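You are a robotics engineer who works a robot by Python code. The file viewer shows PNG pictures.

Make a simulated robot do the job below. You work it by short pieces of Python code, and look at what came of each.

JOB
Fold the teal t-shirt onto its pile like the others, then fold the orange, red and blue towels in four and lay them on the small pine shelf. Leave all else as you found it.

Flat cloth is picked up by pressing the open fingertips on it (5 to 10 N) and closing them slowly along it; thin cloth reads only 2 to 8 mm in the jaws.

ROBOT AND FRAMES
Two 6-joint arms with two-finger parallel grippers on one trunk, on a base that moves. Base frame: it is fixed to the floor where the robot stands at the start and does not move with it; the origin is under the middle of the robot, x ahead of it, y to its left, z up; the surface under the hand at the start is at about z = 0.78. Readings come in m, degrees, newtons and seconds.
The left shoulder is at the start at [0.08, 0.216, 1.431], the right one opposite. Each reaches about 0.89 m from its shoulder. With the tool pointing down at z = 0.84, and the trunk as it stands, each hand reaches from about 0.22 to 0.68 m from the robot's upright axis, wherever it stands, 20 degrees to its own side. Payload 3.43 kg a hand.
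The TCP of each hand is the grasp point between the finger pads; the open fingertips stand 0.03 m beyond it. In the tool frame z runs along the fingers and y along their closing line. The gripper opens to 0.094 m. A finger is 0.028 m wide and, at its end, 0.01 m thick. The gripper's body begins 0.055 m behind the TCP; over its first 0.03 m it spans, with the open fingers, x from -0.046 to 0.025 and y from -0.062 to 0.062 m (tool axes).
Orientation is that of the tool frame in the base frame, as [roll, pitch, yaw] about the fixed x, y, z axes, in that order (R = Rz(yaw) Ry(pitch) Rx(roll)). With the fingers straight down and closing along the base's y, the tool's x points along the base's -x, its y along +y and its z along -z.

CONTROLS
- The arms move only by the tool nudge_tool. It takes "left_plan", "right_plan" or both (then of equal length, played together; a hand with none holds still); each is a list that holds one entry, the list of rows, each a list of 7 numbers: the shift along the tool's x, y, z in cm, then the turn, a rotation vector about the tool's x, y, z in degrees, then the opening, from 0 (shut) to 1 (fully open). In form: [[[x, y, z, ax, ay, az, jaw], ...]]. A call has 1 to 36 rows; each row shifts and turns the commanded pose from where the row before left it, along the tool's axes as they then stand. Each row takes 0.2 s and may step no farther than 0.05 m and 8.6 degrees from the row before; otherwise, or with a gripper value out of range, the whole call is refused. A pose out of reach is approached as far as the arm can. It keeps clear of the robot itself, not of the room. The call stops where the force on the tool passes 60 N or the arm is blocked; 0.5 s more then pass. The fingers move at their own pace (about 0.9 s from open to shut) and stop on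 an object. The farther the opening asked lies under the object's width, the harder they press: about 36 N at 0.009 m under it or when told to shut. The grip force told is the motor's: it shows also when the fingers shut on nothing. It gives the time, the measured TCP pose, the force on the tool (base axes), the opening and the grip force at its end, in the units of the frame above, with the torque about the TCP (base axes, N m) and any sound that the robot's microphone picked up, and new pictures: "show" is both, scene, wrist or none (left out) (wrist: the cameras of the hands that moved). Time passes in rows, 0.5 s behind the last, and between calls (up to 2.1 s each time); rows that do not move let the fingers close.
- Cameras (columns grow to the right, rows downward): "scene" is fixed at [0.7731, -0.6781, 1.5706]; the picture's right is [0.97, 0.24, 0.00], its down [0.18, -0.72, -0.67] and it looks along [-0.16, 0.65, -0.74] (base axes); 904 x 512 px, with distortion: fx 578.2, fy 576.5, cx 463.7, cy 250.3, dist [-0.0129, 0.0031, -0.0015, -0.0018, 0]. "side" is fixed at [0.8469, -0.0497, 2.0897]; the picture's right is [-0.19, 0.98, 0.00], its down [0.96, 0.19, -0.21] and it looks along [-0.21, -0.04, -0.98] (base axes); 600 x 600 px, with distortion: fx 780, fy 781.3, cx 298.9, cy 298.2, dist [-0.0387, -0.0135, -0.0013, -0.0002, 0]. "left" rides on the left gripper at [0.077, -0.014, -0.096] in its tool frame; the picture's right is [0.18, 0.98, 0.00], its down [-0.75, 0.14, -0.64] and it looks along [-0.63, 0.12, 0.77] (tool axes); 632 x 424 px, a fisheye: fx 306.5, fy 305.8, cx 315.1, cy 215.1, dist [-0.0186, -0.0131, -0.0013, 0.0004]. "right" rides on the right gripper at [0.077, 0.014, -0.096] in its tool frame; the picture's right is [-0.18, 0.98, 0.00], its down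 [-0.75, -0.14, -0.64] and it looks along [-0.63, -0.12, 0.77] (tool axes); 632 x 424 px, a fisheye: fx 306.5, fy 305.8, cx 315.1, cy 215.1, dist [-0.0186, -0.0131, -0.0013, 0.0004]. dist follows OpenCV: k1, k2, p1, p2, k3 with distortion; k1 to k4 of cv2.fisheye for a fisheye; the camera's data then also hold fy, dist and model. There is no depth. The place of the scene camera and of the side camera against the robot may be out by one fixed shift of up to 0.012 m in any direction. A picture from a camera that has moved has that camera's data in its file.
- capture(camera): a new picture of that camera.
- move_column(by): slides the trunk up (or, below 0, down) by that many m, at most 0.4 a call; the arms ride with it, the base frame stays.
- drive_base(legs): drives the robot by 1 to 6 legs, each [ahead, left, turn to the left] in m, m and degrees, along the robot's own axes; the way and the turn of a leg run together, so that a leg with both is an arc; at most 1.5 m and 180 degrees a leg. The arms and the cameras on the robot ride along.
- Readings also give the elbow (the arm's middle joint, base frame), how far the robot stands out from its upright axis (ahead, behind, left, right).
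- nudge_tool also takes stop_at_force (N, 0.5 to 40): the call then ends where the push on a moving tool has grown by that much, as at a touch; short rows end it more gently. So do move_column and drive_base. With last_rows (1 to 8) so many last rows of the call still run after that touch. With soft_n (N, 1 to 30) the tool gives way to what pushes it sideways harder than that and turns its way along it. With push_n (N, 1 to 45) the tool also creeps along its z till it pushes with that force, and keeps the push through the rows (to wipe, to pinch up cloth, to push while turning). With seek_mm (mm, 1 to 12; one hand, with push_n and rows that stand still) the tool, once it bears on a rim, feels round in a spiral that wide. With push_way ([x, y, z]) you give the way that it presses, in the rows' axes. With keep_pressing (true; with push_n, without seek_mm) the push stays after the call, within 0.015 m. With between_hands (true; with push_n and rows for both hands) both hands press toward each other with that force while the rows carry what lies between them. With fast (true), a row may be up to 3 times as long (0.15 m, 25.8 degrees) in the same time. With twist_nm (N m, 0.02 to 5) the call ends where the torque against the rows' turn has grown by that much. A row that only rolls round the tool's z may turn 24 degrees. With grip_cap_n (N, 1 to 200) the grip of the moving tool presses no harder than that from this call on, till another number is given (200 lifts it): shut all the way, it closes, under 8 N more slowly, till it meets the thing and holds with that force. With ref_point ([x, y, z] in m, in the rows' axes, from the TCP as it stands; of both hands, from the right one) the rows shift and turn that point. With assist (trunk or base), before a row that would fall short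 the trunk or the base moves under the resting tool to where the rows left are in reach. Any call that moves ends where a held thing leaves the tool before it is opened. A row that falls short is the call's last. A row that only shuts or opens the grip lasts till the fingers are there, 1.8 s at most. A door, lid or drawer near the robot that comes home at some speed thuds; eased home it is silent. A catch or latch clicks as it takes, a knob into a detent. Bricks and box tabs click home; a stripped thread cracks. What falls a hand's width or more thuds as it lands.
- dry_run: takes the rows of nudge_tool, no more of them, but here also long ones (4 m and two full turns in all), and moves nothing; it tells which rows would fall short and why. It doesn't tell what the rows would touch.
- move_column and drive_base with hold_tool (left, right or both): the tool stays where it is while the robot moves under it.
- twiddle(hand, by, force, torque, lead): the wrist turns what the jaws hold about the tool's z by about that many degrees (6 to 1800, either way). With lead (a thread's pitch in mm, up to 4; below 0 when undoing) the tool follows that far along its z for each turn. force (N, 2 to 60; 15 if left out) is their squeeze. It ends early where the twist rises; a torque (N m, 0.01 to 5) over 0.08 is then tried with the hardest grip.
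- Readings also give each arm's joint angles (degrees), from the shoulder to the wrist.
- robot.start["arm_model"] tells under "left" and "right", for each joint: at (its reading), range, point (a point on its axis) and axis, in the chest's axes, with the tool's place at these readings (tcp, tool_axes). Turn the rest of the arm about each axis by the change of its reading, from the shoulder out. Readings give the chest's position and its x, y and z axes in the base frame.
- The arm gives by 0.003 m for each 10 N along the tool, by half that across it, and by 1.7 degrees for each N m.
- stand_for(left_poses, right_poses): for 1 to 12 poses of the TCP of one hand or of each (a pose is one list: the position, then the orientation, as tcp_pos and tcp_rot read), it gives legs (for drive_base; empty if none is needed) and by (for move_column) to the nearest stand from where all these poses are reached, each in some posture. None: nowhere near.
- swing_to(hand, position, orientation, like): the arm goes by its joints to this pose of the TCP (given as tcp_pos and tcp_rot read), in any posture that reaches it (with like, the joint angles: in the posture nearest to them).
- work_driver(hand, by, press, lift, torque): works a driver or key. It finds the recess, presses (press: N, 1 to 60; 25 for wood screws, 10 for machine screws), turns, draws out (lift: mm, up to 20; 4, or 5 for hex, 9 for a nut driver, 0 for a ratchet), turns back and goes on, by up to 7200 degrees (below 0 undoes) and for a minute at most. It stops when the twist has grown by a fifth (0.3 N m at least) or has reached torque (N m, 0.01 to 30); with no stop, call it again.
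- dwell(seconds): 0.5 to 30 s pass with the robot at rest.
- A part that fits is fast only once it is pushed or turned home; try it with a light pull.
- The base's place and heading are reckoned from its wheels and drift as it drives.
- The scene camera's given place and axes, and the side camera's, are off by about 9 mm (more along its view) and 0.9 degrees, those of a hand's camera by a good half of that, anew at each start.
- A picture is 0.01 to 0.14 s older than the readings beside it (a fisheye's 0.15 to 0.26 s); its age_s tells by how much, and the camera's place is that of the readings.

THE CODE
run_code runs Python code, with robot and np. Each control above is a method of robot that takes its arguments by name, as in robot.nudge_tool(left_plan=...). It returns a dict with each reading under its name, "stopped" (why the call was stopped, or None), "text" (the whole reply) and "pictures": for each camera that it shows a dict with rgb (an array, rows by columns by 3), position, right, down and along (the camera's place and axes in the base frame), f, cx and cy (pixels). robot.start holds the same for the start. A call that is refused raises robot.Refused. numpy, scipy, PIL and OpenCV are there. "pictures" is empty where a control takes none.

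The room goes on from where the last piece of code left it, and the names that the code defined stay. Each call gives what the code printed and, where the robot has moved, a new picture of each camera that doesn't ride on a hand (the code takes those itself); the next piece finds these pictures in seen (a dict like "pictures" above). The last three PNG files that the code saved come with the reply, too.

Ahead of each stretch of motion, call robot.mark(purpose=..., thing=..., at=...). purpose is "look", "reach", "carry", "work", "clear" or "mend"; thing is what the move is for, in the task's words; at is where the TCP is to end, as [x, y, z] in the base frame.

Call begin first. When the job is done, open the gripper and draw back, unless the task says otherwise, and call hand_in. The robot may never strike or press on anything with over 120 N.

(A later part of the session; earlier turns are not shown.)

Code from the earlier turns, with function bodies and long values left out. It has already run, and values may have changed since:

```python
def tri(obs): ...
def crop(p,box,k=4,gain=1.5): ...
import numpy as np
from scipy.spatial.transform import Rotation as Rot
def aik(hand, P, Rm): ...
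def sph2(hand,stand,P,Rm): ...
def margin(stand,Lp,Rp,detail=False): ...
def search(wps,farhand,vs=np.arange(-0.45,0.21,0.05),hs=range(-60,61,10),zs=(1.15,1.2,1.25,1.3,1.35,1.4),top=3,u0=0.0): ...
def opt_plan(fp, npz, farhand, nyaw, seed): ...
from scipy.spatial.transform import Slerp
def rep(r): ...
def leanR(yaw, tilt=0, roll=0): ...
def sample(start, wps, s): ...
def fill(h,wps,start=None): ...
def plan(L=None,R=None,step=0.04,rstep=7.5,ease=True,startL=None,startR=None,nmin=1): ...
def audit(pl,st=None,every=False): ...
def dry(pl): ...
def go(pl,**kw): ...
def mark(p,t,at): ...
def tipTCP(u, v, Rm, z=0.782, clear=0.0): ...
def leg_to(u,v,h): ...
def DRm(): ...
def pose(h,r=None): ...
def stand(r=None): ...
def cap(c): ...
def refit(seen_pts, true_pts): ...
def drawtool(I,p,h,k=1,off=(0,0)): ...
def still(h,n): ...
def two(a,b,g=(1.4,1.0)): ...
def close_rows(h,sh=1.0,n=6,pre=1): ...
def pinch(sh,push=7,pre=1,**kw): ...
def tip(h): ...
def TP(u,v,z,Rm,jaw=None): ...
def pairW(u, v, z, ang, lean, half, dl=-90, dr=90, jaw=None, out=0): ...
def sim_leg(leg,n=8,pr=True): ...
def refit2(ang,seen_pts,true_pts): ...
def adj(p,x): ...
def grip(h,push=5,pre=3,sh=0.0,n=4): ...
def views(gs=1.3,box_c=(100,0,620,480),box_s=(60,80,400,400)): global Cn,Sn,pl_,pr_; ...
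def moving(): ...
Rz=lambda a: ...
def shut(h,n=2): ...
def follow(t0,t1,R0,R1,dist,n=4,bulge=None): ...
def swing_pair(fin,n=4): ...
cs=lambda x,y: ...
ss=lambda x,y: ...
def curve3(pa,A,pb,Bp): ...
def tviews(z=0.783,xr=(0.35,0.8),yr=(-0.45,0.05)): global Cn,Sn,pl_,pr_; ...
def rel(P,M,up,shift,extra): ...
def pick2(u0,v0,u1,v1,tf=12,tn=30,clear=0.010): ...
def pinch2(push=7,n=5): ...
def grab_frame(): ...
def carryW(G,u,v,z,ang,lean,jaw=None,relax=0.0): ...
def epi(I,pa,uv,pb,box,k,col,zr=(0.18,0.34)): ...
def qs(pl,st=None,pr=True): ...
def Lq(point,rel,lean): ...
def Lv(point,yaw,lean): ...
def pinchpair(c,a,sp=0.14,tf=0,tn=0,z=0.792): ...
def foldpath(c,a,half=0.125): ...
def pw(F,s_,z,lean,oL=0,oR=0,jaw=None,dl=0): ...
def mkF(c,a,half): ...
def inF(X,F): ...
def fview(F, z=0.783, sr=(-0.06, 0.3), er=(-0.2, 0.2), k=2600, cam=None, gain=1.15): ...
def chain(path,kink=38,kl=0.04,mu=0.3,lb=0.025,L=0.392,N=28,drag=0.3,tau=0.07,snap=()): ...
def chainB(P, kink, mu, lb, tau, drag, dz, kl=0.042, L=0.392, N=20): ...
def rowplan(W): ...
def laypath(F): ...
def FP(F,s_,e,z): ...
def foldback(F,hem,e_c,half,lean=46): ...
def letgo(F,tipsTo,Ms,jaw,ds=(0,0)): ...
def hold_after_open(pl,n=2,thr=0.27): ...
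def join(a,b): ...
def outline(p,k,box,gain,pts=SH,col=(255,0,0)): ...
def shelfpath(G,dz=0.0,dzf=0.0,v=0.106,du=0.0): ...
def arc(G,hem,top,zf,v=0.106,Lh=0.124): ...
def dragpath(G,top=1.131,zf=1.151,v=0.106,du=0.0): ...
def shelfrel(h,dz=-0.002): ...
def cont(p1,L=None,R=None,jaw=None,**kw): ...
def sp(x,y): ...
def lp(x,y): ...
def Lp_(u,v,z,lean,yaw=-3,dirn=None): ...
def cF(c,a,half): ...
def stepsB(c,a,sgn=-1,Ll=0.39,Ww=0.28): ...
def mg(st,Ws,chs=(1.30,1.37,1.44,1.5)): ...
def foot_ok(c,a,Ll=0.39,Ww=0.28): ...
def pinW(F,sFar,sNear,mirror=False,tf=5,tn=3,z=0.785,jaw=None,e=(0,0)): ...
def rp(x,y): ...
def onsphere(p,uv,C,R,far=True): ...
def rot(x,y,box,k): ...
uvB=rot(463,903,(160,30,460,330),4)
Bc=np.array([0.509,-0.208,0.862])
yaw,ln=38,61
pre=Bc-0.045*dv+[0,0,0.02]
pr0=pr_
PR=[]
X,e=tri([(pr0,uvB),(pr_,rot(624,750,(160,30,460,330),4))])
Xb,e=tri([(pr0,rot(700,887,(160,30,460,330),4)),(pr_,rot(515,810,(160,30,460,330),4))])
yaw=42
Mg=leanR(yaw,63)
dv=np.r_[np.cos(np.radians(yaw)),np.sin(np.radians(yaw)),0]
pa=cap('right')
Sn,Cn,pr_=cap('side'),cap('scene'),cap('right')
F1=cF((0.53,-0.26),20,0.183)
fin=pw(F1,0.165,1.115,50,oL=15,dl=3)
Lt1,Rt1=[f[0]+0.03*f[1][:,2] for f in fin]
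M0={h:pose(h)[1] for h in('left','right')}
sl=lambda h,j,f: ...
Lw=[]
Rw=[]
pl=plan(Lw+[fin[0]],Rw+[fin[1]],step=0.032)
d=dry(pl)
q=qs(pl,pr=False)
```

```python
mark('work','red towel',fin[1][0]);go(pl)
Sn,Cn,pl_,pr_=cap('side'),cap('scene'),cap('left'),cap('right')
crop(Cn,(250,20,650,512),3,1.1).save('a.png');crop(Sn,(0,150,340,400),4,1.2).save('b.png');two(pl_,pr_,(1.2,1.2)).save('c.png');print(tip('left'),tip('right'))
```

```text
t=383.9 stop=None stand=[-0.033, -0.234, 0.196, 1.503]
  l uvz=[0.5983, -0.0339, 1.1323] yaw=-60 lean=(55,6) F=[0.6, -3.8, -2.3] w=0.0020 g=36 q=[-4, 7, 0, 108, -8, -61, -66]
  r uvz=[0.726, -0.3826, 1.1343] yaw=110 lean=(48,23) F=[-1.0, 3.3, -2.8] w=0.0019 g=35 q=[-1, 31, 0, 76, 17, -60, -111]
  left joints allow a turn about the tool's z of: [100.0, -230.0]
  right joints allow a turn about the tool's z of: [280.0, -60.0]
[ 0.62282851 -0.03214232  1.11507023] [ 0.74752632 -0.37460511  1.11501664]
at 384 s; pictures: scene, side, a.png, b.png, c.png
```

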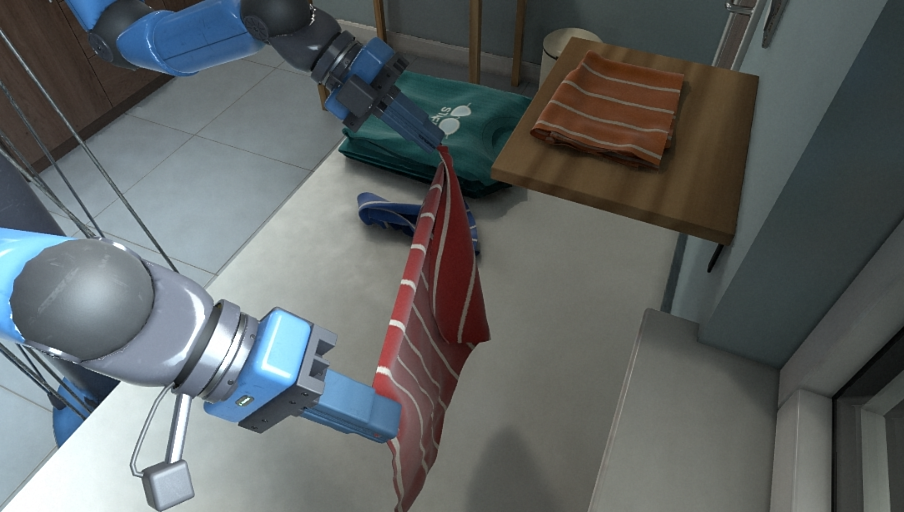

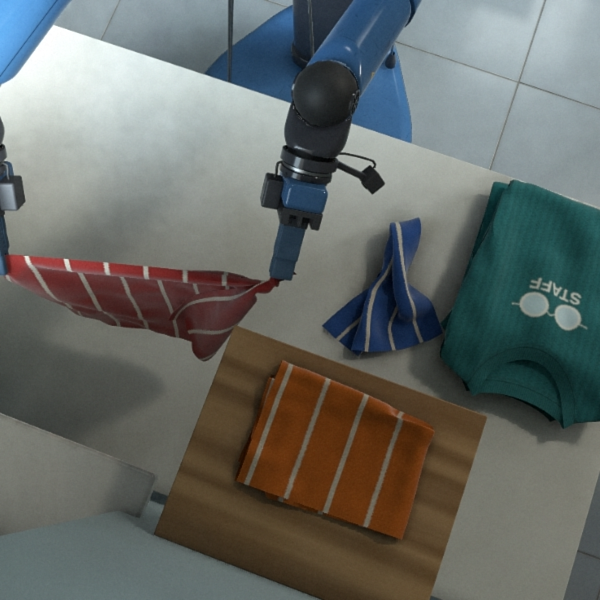

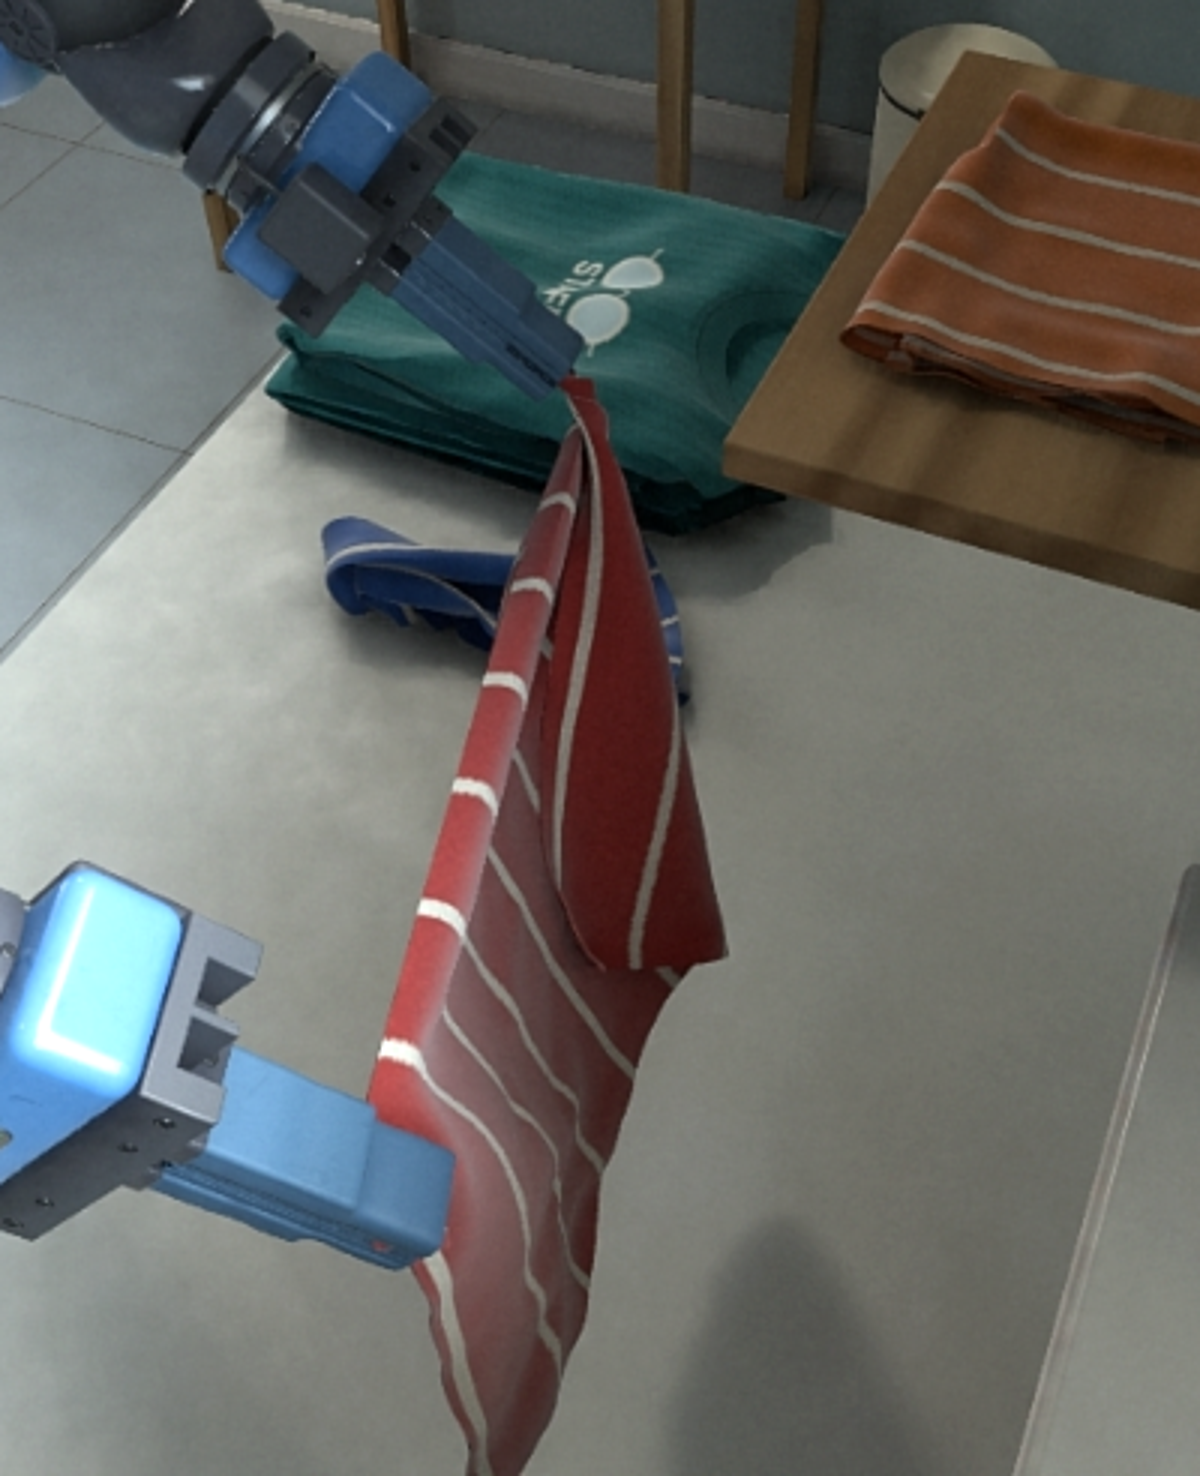

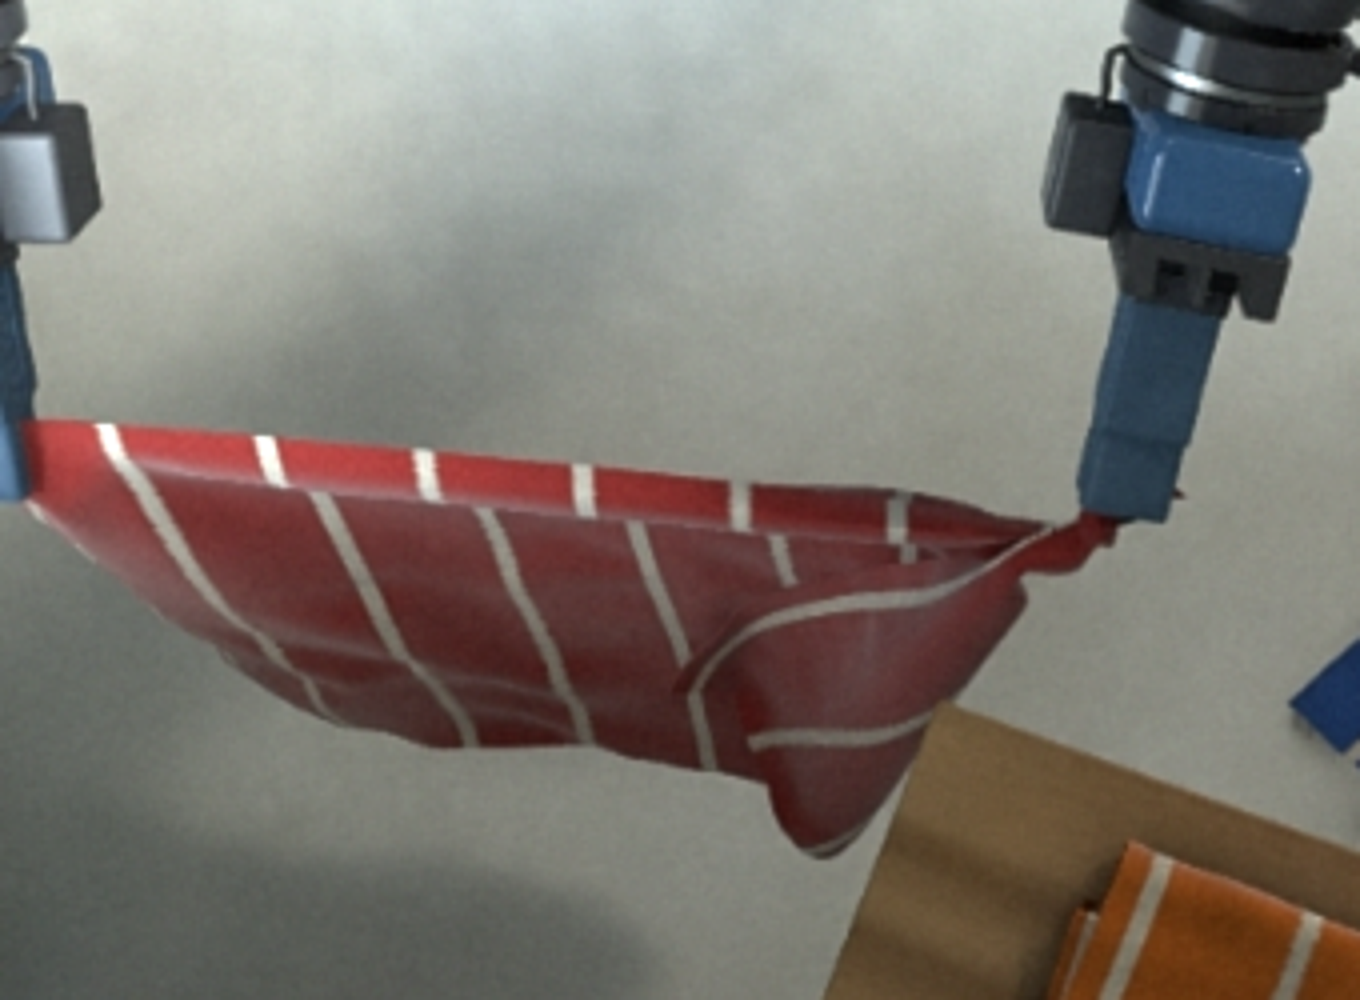

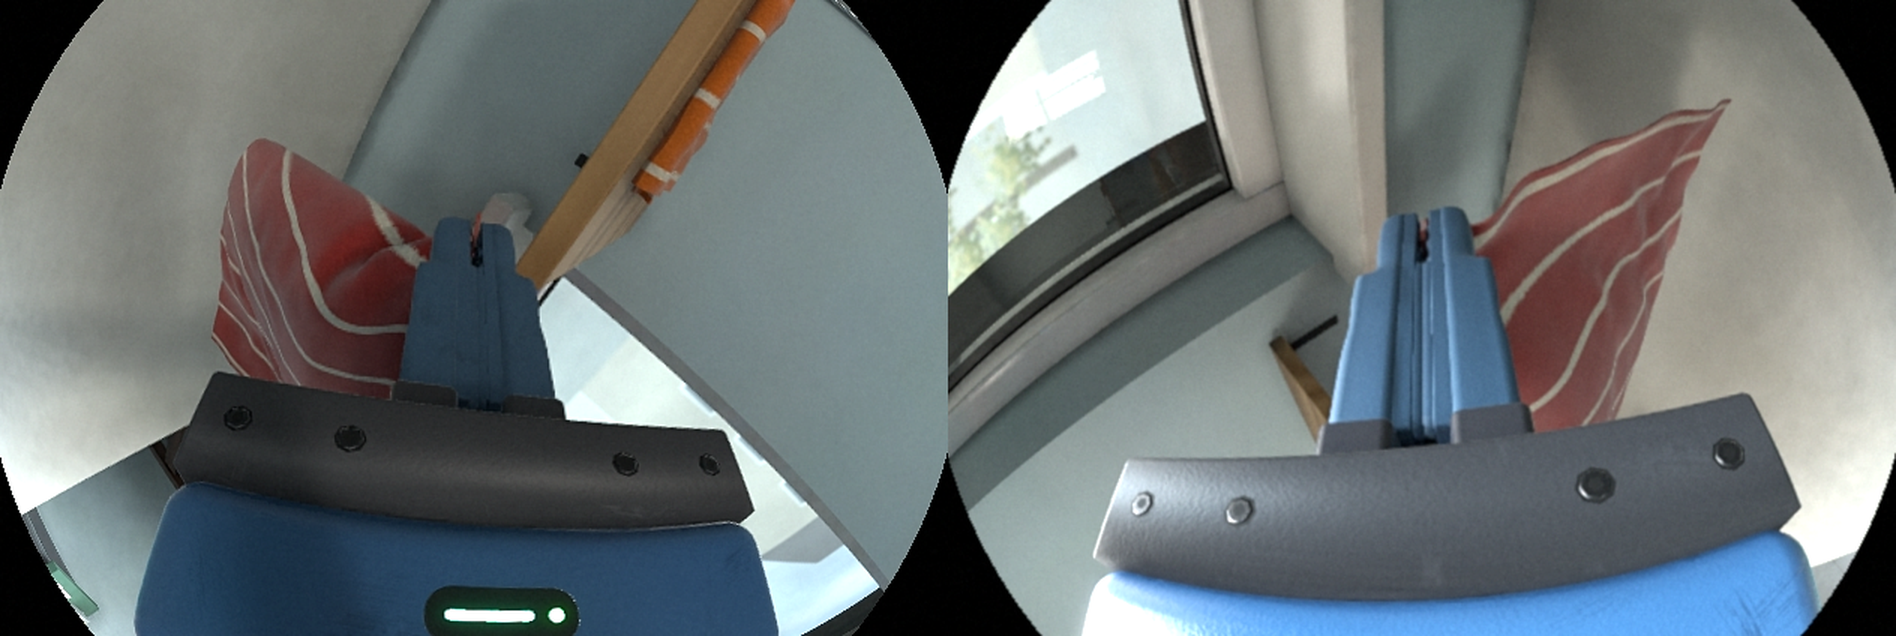

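```python
rows=[[0,0,0,0,0,-a,0.0] for a in (10,18,22,22,22,22,22,22,18,12)]
d=robot.dry_run(left_plan=[rows]);print(d['text'][:200]);assert 'every row' in d['text']
mark('mend','red towel',pose('left')[0]);r=rep(robot.nudge_tool(left_plan=[rows]))
Sn,Cn,pl_,pr_=cap('side'),cap('scene'),cap('left'),cap('right')
crop(Cn,(250,20,650,512),3,1.1).save('a.png');crop(Sn,(0,150,340,400),4,1.2).save('b.png');two(pl_,pr_,(1.2,1.2)).save('c.png');print(tip('left'),tip('right'))
```

```text
every row is in reach
t=387.7 stop=None stand=[-0.033, -0.234, 0.197, 1.503]
  l uvz=[0.5987, -0.0331, 1.1318] yaw=134 lean=(55,6) F=[-1.6, -2.2, -2.7] w=0.0020 g=36 q=[-4, 7, 0, 108, -7, -61, 124]
  r uvz=[0.7259, -0.383, 1.1343] yaw=110 lean=(48,22) F=[-0.8, 1.7, -2.7] w=0.0019 g=35 q=[-1, 30, 0, 76, 17, -60, -111]
  left joints allow a turn about the tool's z of: [290.0, -40.0]
[ 0.62323352 -0.03133897  1.11461116] [ 0.7475026  -0.37505332  1.11501664]
at 388 s; pictures: scene, side, a.png, b.png, c.png
```

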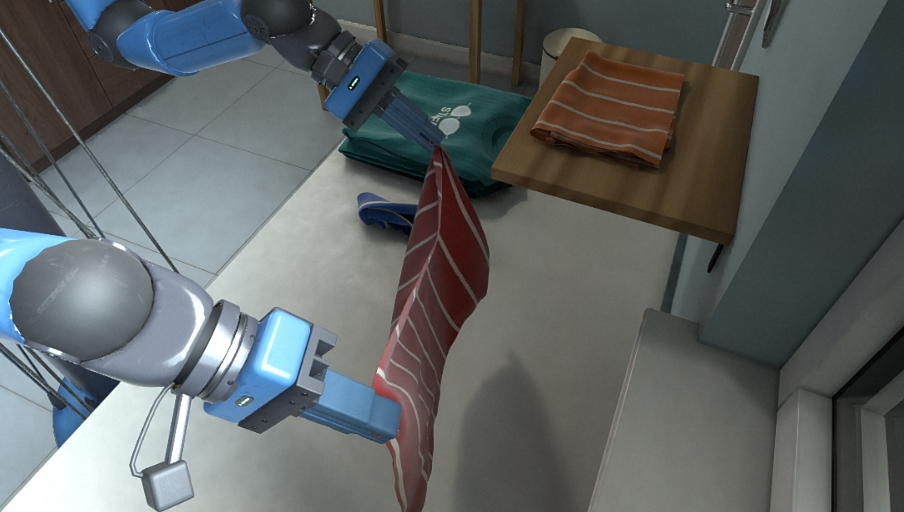

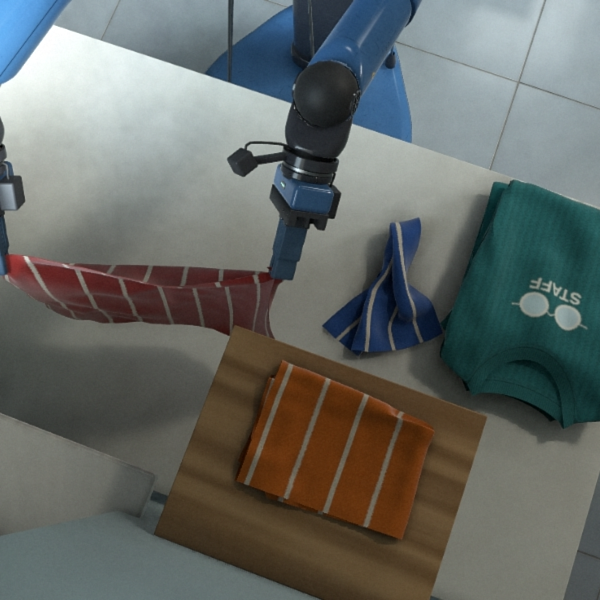

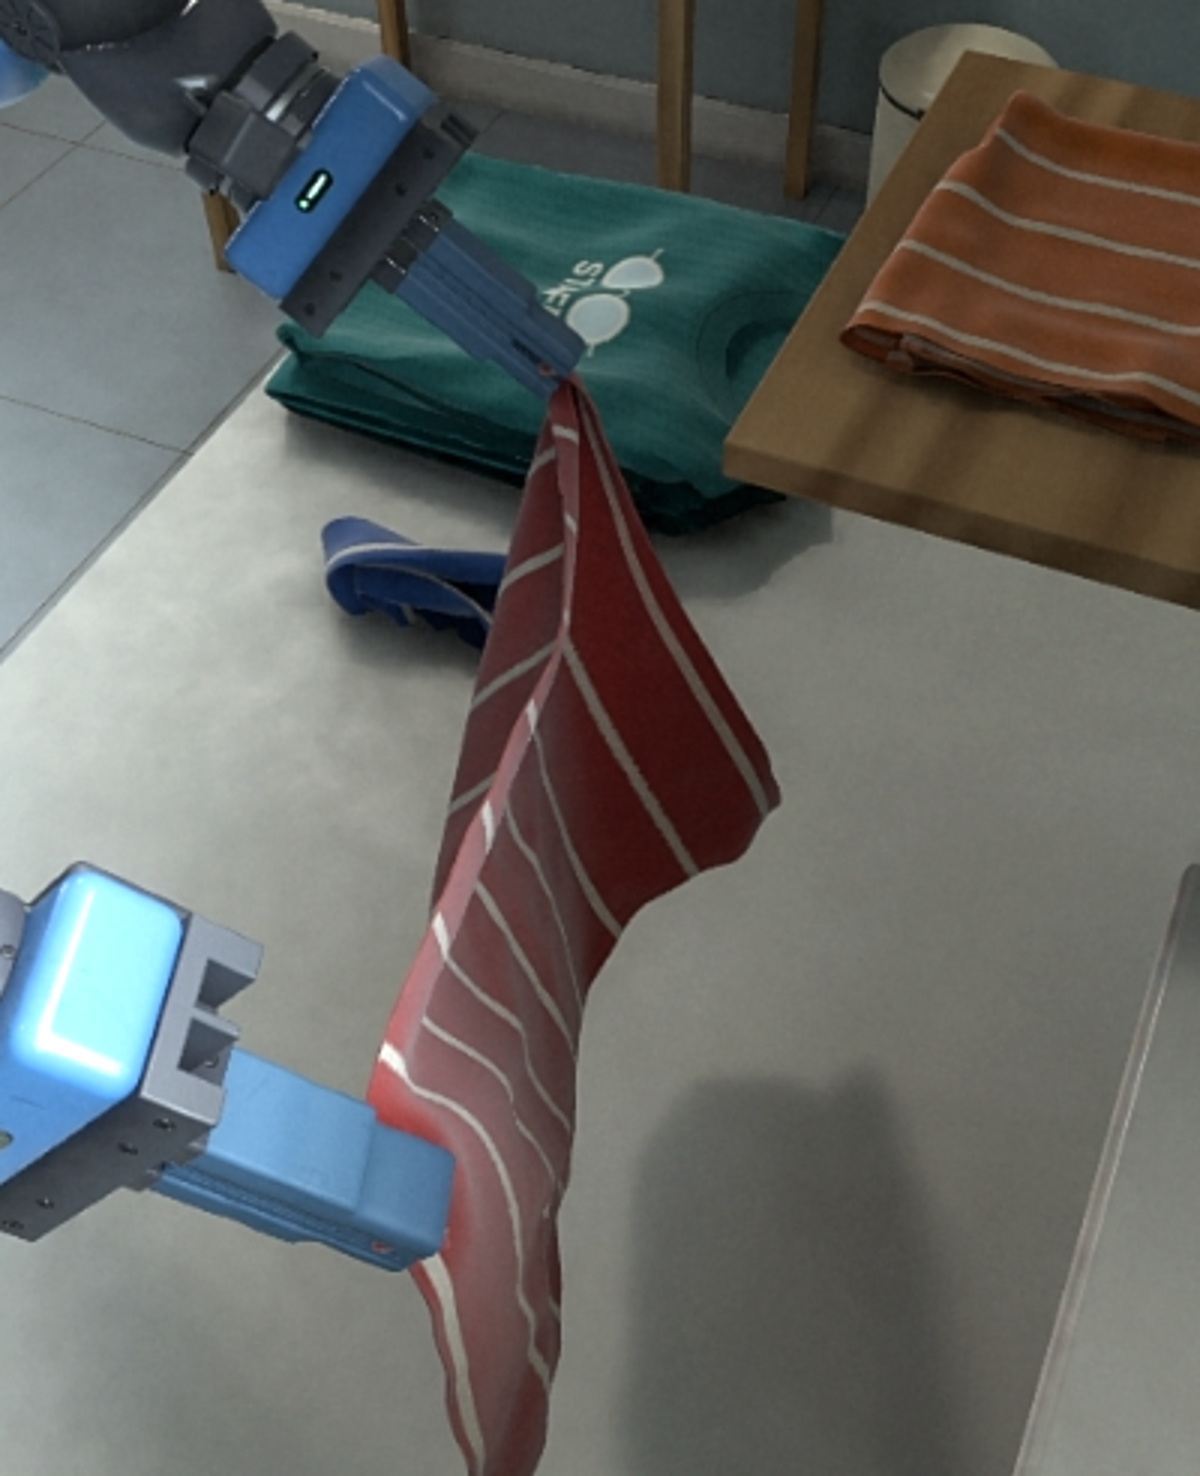

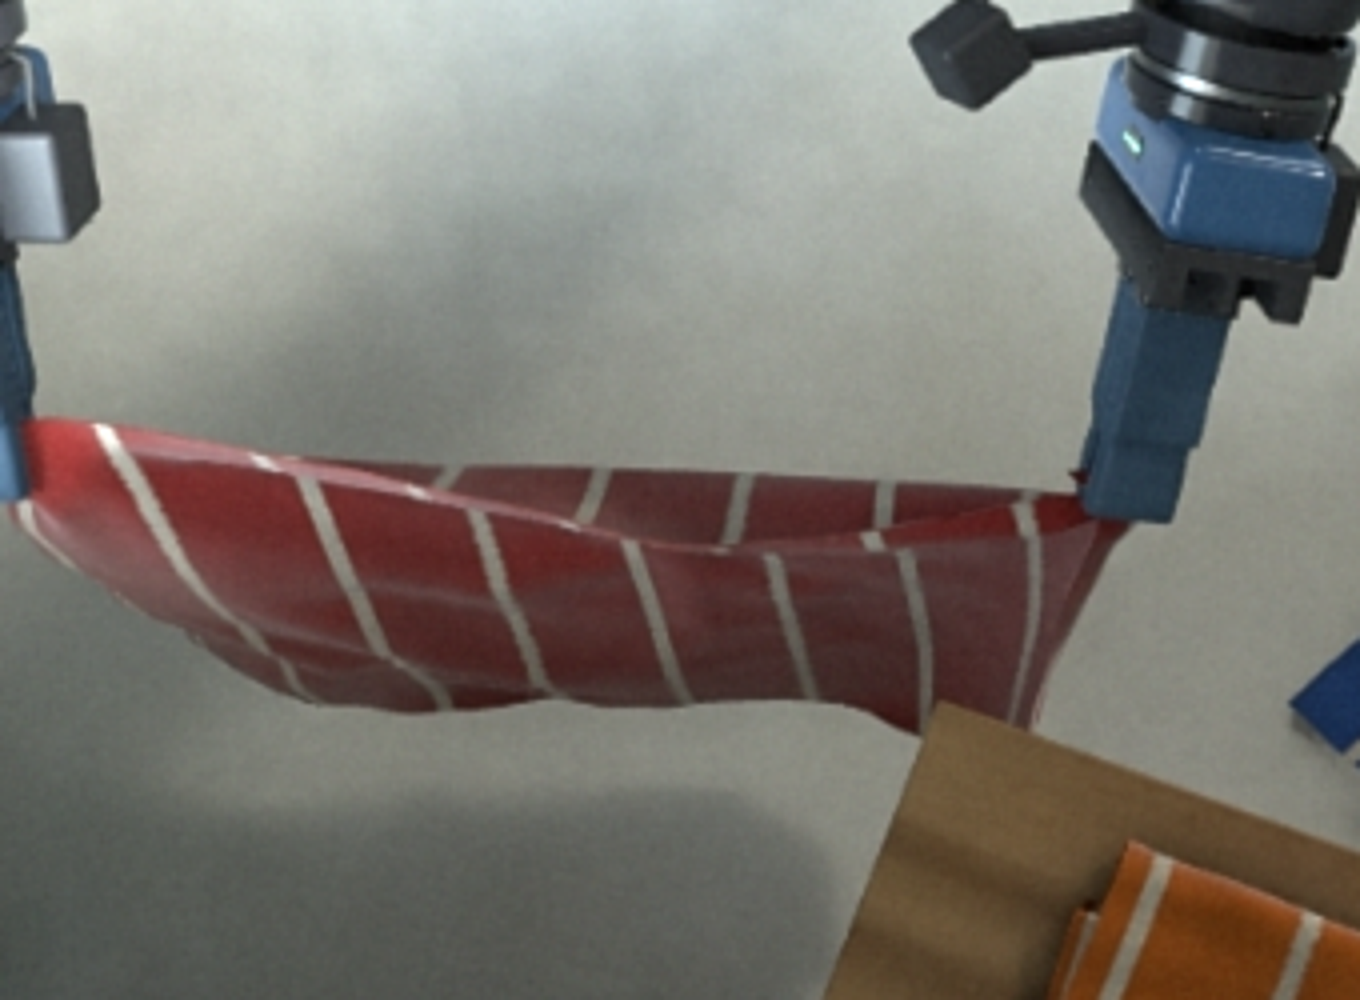

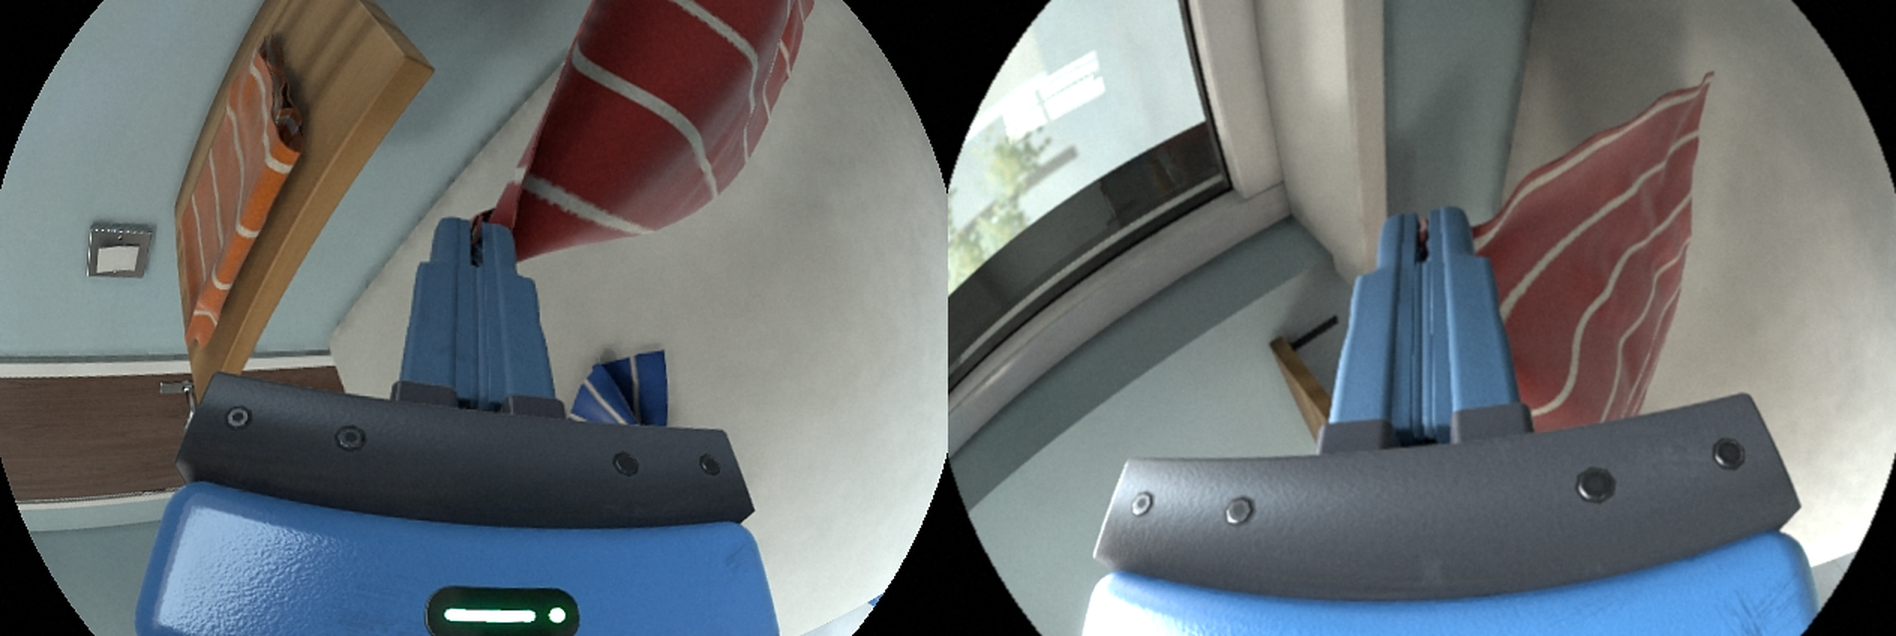

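```python
F1['half']=0.188
RO=Rot.from_euler('z',-190,degrees=True).as_matrix()
def pw2(F,s_,z,lean,oL,dl=3,RO=RO):
    w=pw(F,s_,z,lean,oL=oL,dl=dl);return [(w[0][0],w[0][1]@RO,None),w[1]]
W=[pw2(F1,*x) for x in((0.168,1.075,50,15),(0.148,1.05,49,15),(0.098,1.03,48,16),(0.053,1.0,46,17),(-0.008,0.958,44,19),(-0.078,0.89,42,21),(-0.128,0.825,41,23),(-0.14,0.801,40,24))]
pl=plan([w[0] for w in W],[w[1] for w in W],step=0.027);d=dry(pl);audit(pl);q=qs(pl,pr=False);print(np.hstack([q['left'],q['right']])[::3].round(0).astype(int))
Sn,Cn,pl_,pr_=cap('side'),cap('scene'),cap('left'),cap('right')
crop(Cn,(330,120,530,512),3,1.3).save('a.png');crop(pr_,(330,10,560,300),4,1.2).save('b.png')
```

```text
DRY left hand would fall short: row 16, 17, 18 (row 16: joint 6 at its end (1 is at the shoulder); short by 0.027 m and 0.0 degrees; another posture of the arm reaches the last pose; with assist the robot looks for a place from which the rows are in reach)
rows 19 tightest [((0.033, 19), 'lefttable'), ((0.043, 7), 'leftcol'), ((0.047, 17), 'rightcol'), ((0.047, 19), 'righttable'), ((0.08, 2), 'rightreach')]
[[  -4    7  108   -8  -61  124    0   -1   31   76   17  -60 -111    0]
 [  -4    3  102   -8  -52  126    0    0   28   70   19  -52 -115    0]
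 [  -8   -7  108  -11  -49  131    0    2   17   82   20  -55 -117    0]
 [ -13  -15  108  -13  -43  138    0    6    8   87   21  -56 -121    0]
 [ -19  -22  105  -21  -36  151    0    9    1   88   25  -52 -128    0]
 [ -28  -25   96  -35  -29  172    0   14   -4   83   30  -47 -138    0]
 [ -27  -24   86  -33  -18  172    2   18   -5   73   37  -41 -150    0]]
at 391 s; pictures: scene, side, a.png, b.png
```

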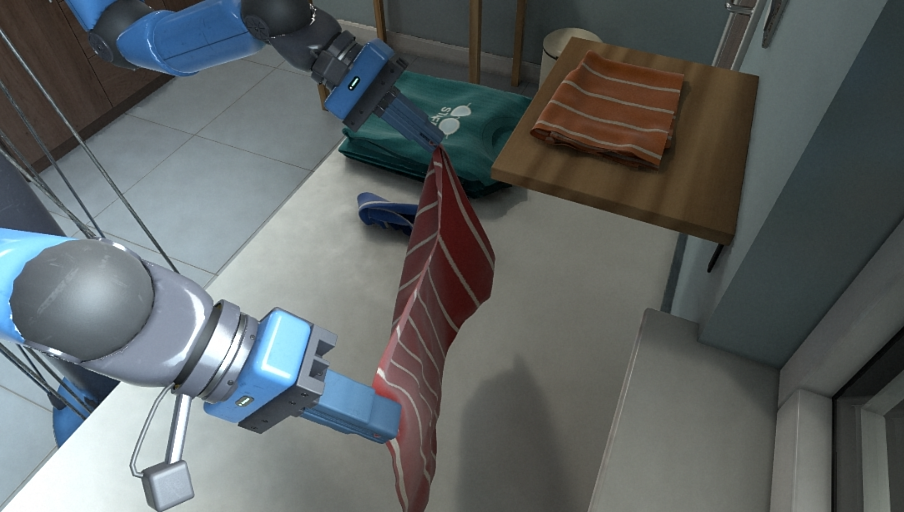

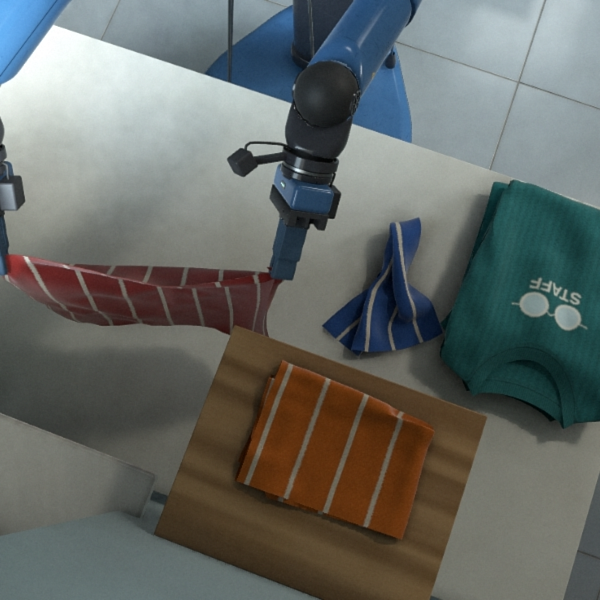

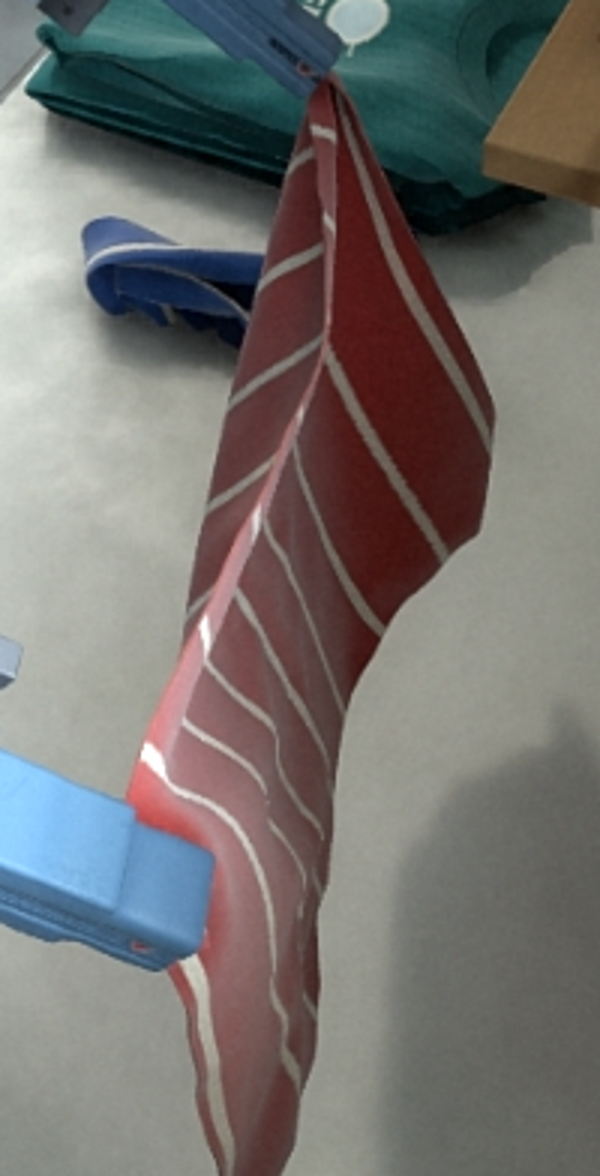

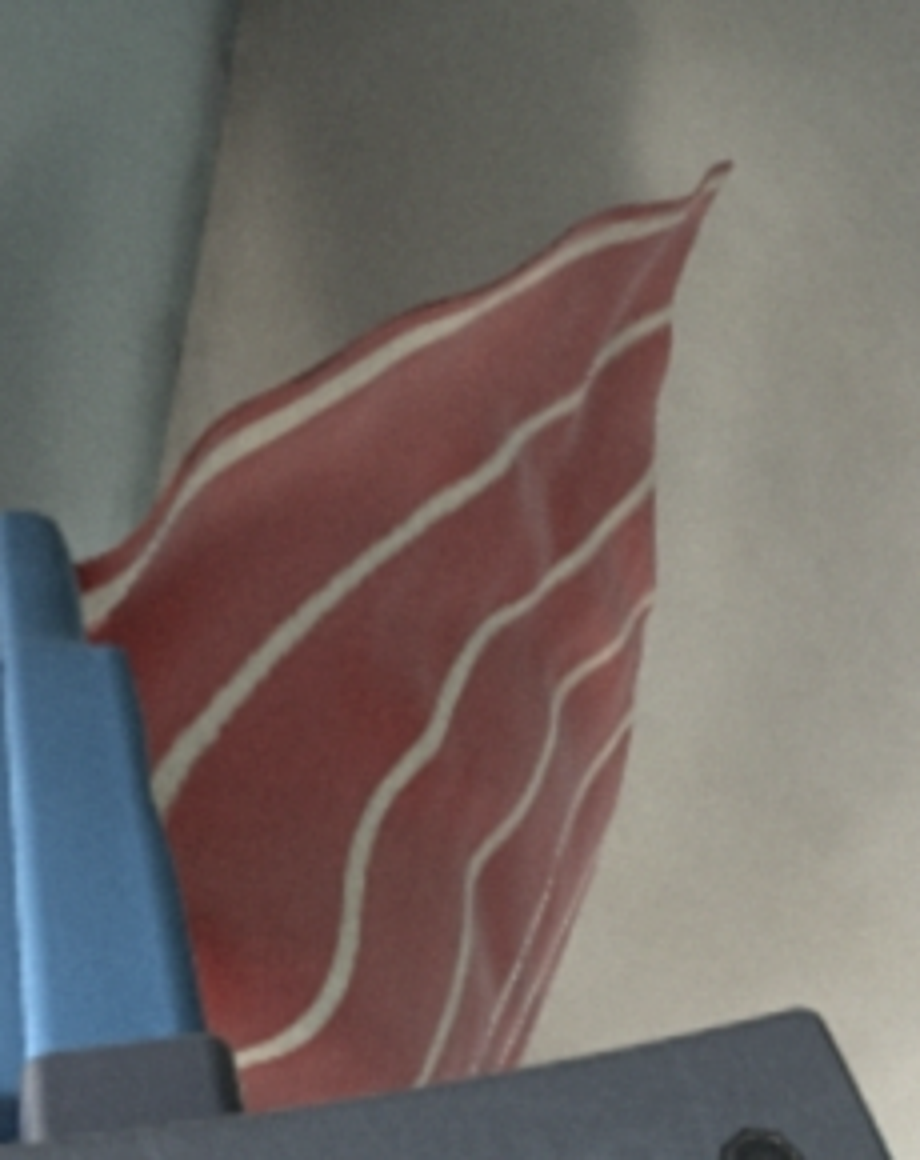

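```python
ro=lambda a:Rot.from_euler('z',a,degrees=True).as_matrix()
for ro_end,oLe,le in((-170,14,36),(-165,18,38),(-175,10,34)):
    X=((0.168,1.075,50),(0.148,1.05,49),(0.098,1.03,48),(0.053,1.0,46),(-0.008,0.958,44),(-0.078,0.89,(44+le)/2),(-0.128,0.825,le+1),(-0.14,0.801,le))
    W=[pw2(F1,*x,15+(oLe-15)*i/7,3,ro(-190+(ro_end+190)*i/7)) for i,x in enumerate(X)]
    pl=plan([w[0] for w in W],[w[1] for w in W],step=0.027);d=dry(pl);audit(pl);q=qs(pl,pr=False);print(np.hstack([q['left'],q['right']])[-4::3].round(0).astype(int))
```

```text
DRY every row is in reach
rows 19 tightest [((0.04, 18), 'leftcol'), ((0.044, 19), 'lefttable'), ((0.049, 16), 'rightcol'), ((0.08, 2), 'rightreach')]
[[ -35  -22   94  -39  -41  162    0   14   -4   81   28  -48 -138    0]
 [ -41  -21   85  -44  -39  170    0   16   -4   73   31  -43 -144    0]]
DRY every row is in reach
rows 19 tightest [((0.038, 19), 'lefttable'), ((0.041, 19), 'leftcol'), ((0.048, 17), 'rightcol'), ((0.08, 2), 'rightreach')]
[[ -34  -24   93  -41  -35  161    0   15   -4   81   30  -46 -140    0]
 [ -40  -22   83  -50  -33  171    0   17   -4   72   34  -41 -147    0]]
DRY every row is in reach
rows 19 tightest [((0.038, 19), 'leftcol'), ((0.049, 19), 'lefttable'), ((0.05, 16), 'rightcol'), ((0.08, 2), 'rightreach')]
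[[ -36  -21   95  -36  -46  163    0   14   -3   81   26  -49 -135    0]
 [ -42  -19   85  -40  -45  170    0   16   -3   73   27  -45 -141    0]]
at 391 s; pictures: scene, side
```

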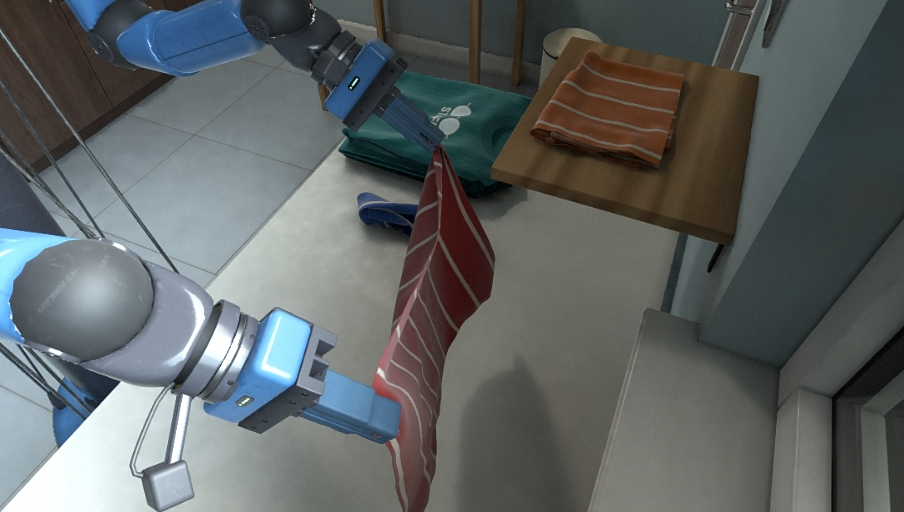

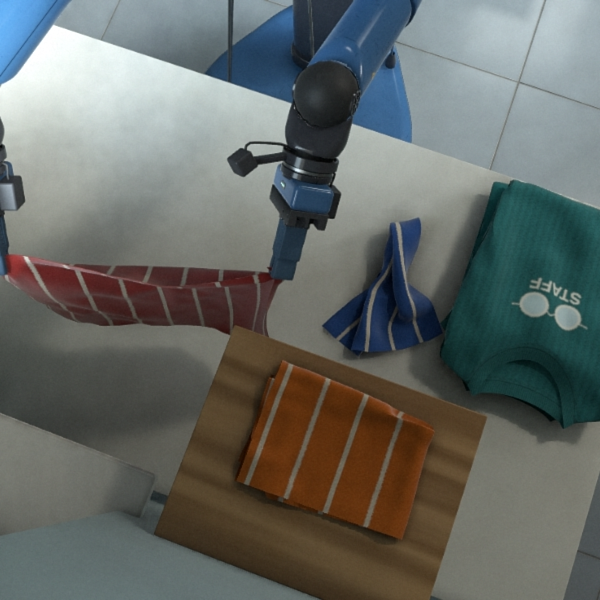

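```python
s=stand();print(margin((s[0],s[1],s[2],1.34),pose('left'),pose('right'),True))
X=((0.168,1.075,50),(0.148,1.05,49),(0.098,1.03,48),(0.053,1.0,46),(-0.008,0.958,44),(-0.078,0.89,42),(-0.128,0.825,39),(-0.14,0.801,38))
W=[pw2(F1,*x,15+(20-15)*i/7,3,ro(-190+10*i/7)) for i,x in enumerate(X)]
pl=plan([w[0] for w in W],[w[1] for w in W],step=0.027);q=qs(pl,st=(s[0],s[1],s[2],1.34),pr=False);print(np.hstack([q['left'],q['right']])[::3].round(0).astype(int),[margin((s[0],s[1],s[2],1.34),w[0][:2],w[1][:2],True)[0] for w in W])
assert abs(q['left'][:,5]).max()<166 and q['left'][:,6].max()<0.1
mark('work','red towel',W[-1][1][0])
r=rep(robot.move_column(by=-0.16,hold_tool='both'))
pl=plan([w[0] for w in W],[w[1] for w in W],step=0.027);d=dry(pl);assert 'every row' in d['text']
go(pl)
Sn,Cn,pl_,pr_=cap('side'),cap('scene'),cap('left'),cap('right')
fview(F1,sr=(-0.22,0.22),er=(-0.26,0.26),cam=Sn).save('a.png');crop(Cn,(150,200,600,512),3,1.1).save('b.png');two(pl_,pr_,(1.2,1.2)).save('c.png')
```

```text
[(0.081, 'leftcol'), (0.098, 'leftel'), (0.105, 'leftj6')]
[[  -4   21  122   -7  -89  120    0   -1   41   89   15  -82 -104    0]
 [  -4   13  121   -6  -80  121    0    0   35   88   15  -76 -107    0]
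 [  -8    2  129   -8  -79  122    0    2   24  101   16  -81 -108    0]
 [ -13   -9  134  -10  -74  126    0    6   14  110   18  -82 -111    0]
 [ -21  -20  134  -16  -66  134    0    9    4  114   20  -80 -116    0]
 [ -30  -28  129  -23  -58  147    0   13   -5  114   22  -74 -122    0]
 [ -38  -32  121  -29  -52  159    0   17  -10  110   24  -69 -129    0]] [(0.075, 'leftcol'), (0.068, 'leftcol'), (0.056, 'leftcol'), (0.048, 'leftcol'), (0.046, 'leftcol'), (0.052, 'leftcol'), (0.035, 'rightcol'), (0.03, 'rightcol')]
t=394.0 stop=None stand=[-0.033, -0.234, 0.196, 1.343]
  l uvz=[0.5984, -0.034, 1.133] yaw=134 lean=(55,6) F=[-0.8, -0.7, -2.3] w=0.0020 g=35 q=[-4, 21, 0, 122, -7, -88, 120]
  r uvz=[0.7259, -0.3837, 1.1351] yaw=110 lean=(48,22) F=[0.9, 1.3, -1.9] w=0.0019 g=35 q=[-1, 40, 0, 90, 15, -82, -104]
DRY every row is in reach
t=398.4 stop=None stand=[-0.033, -0.234, 0.196, 1.343]
  l uvz=[0.3131, -0.1306, 0.8209] yaw=119 lean=(45,-6) F=[-0.4, -2.3, 0.6] w=0.0020 g=37 q=[-39, -32, 0, 119, -30, -51, 161]
  r uvz=[0.4462, -0.4911, 0.8227] yaw=110 lean=(37,15) F=[0.3, 2.6, -0.7] w=0.0019 g=35 q=[17, -10, 0, 108, 24, -67, -131]
  left joints allow a turn about the tool's z of: [330.0, -10.0]
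  right joints allow a turn about the tool's z of: [300.0, -40.0]
at 398 s; pictures: scene, side, a.png, b.png, c.png
```

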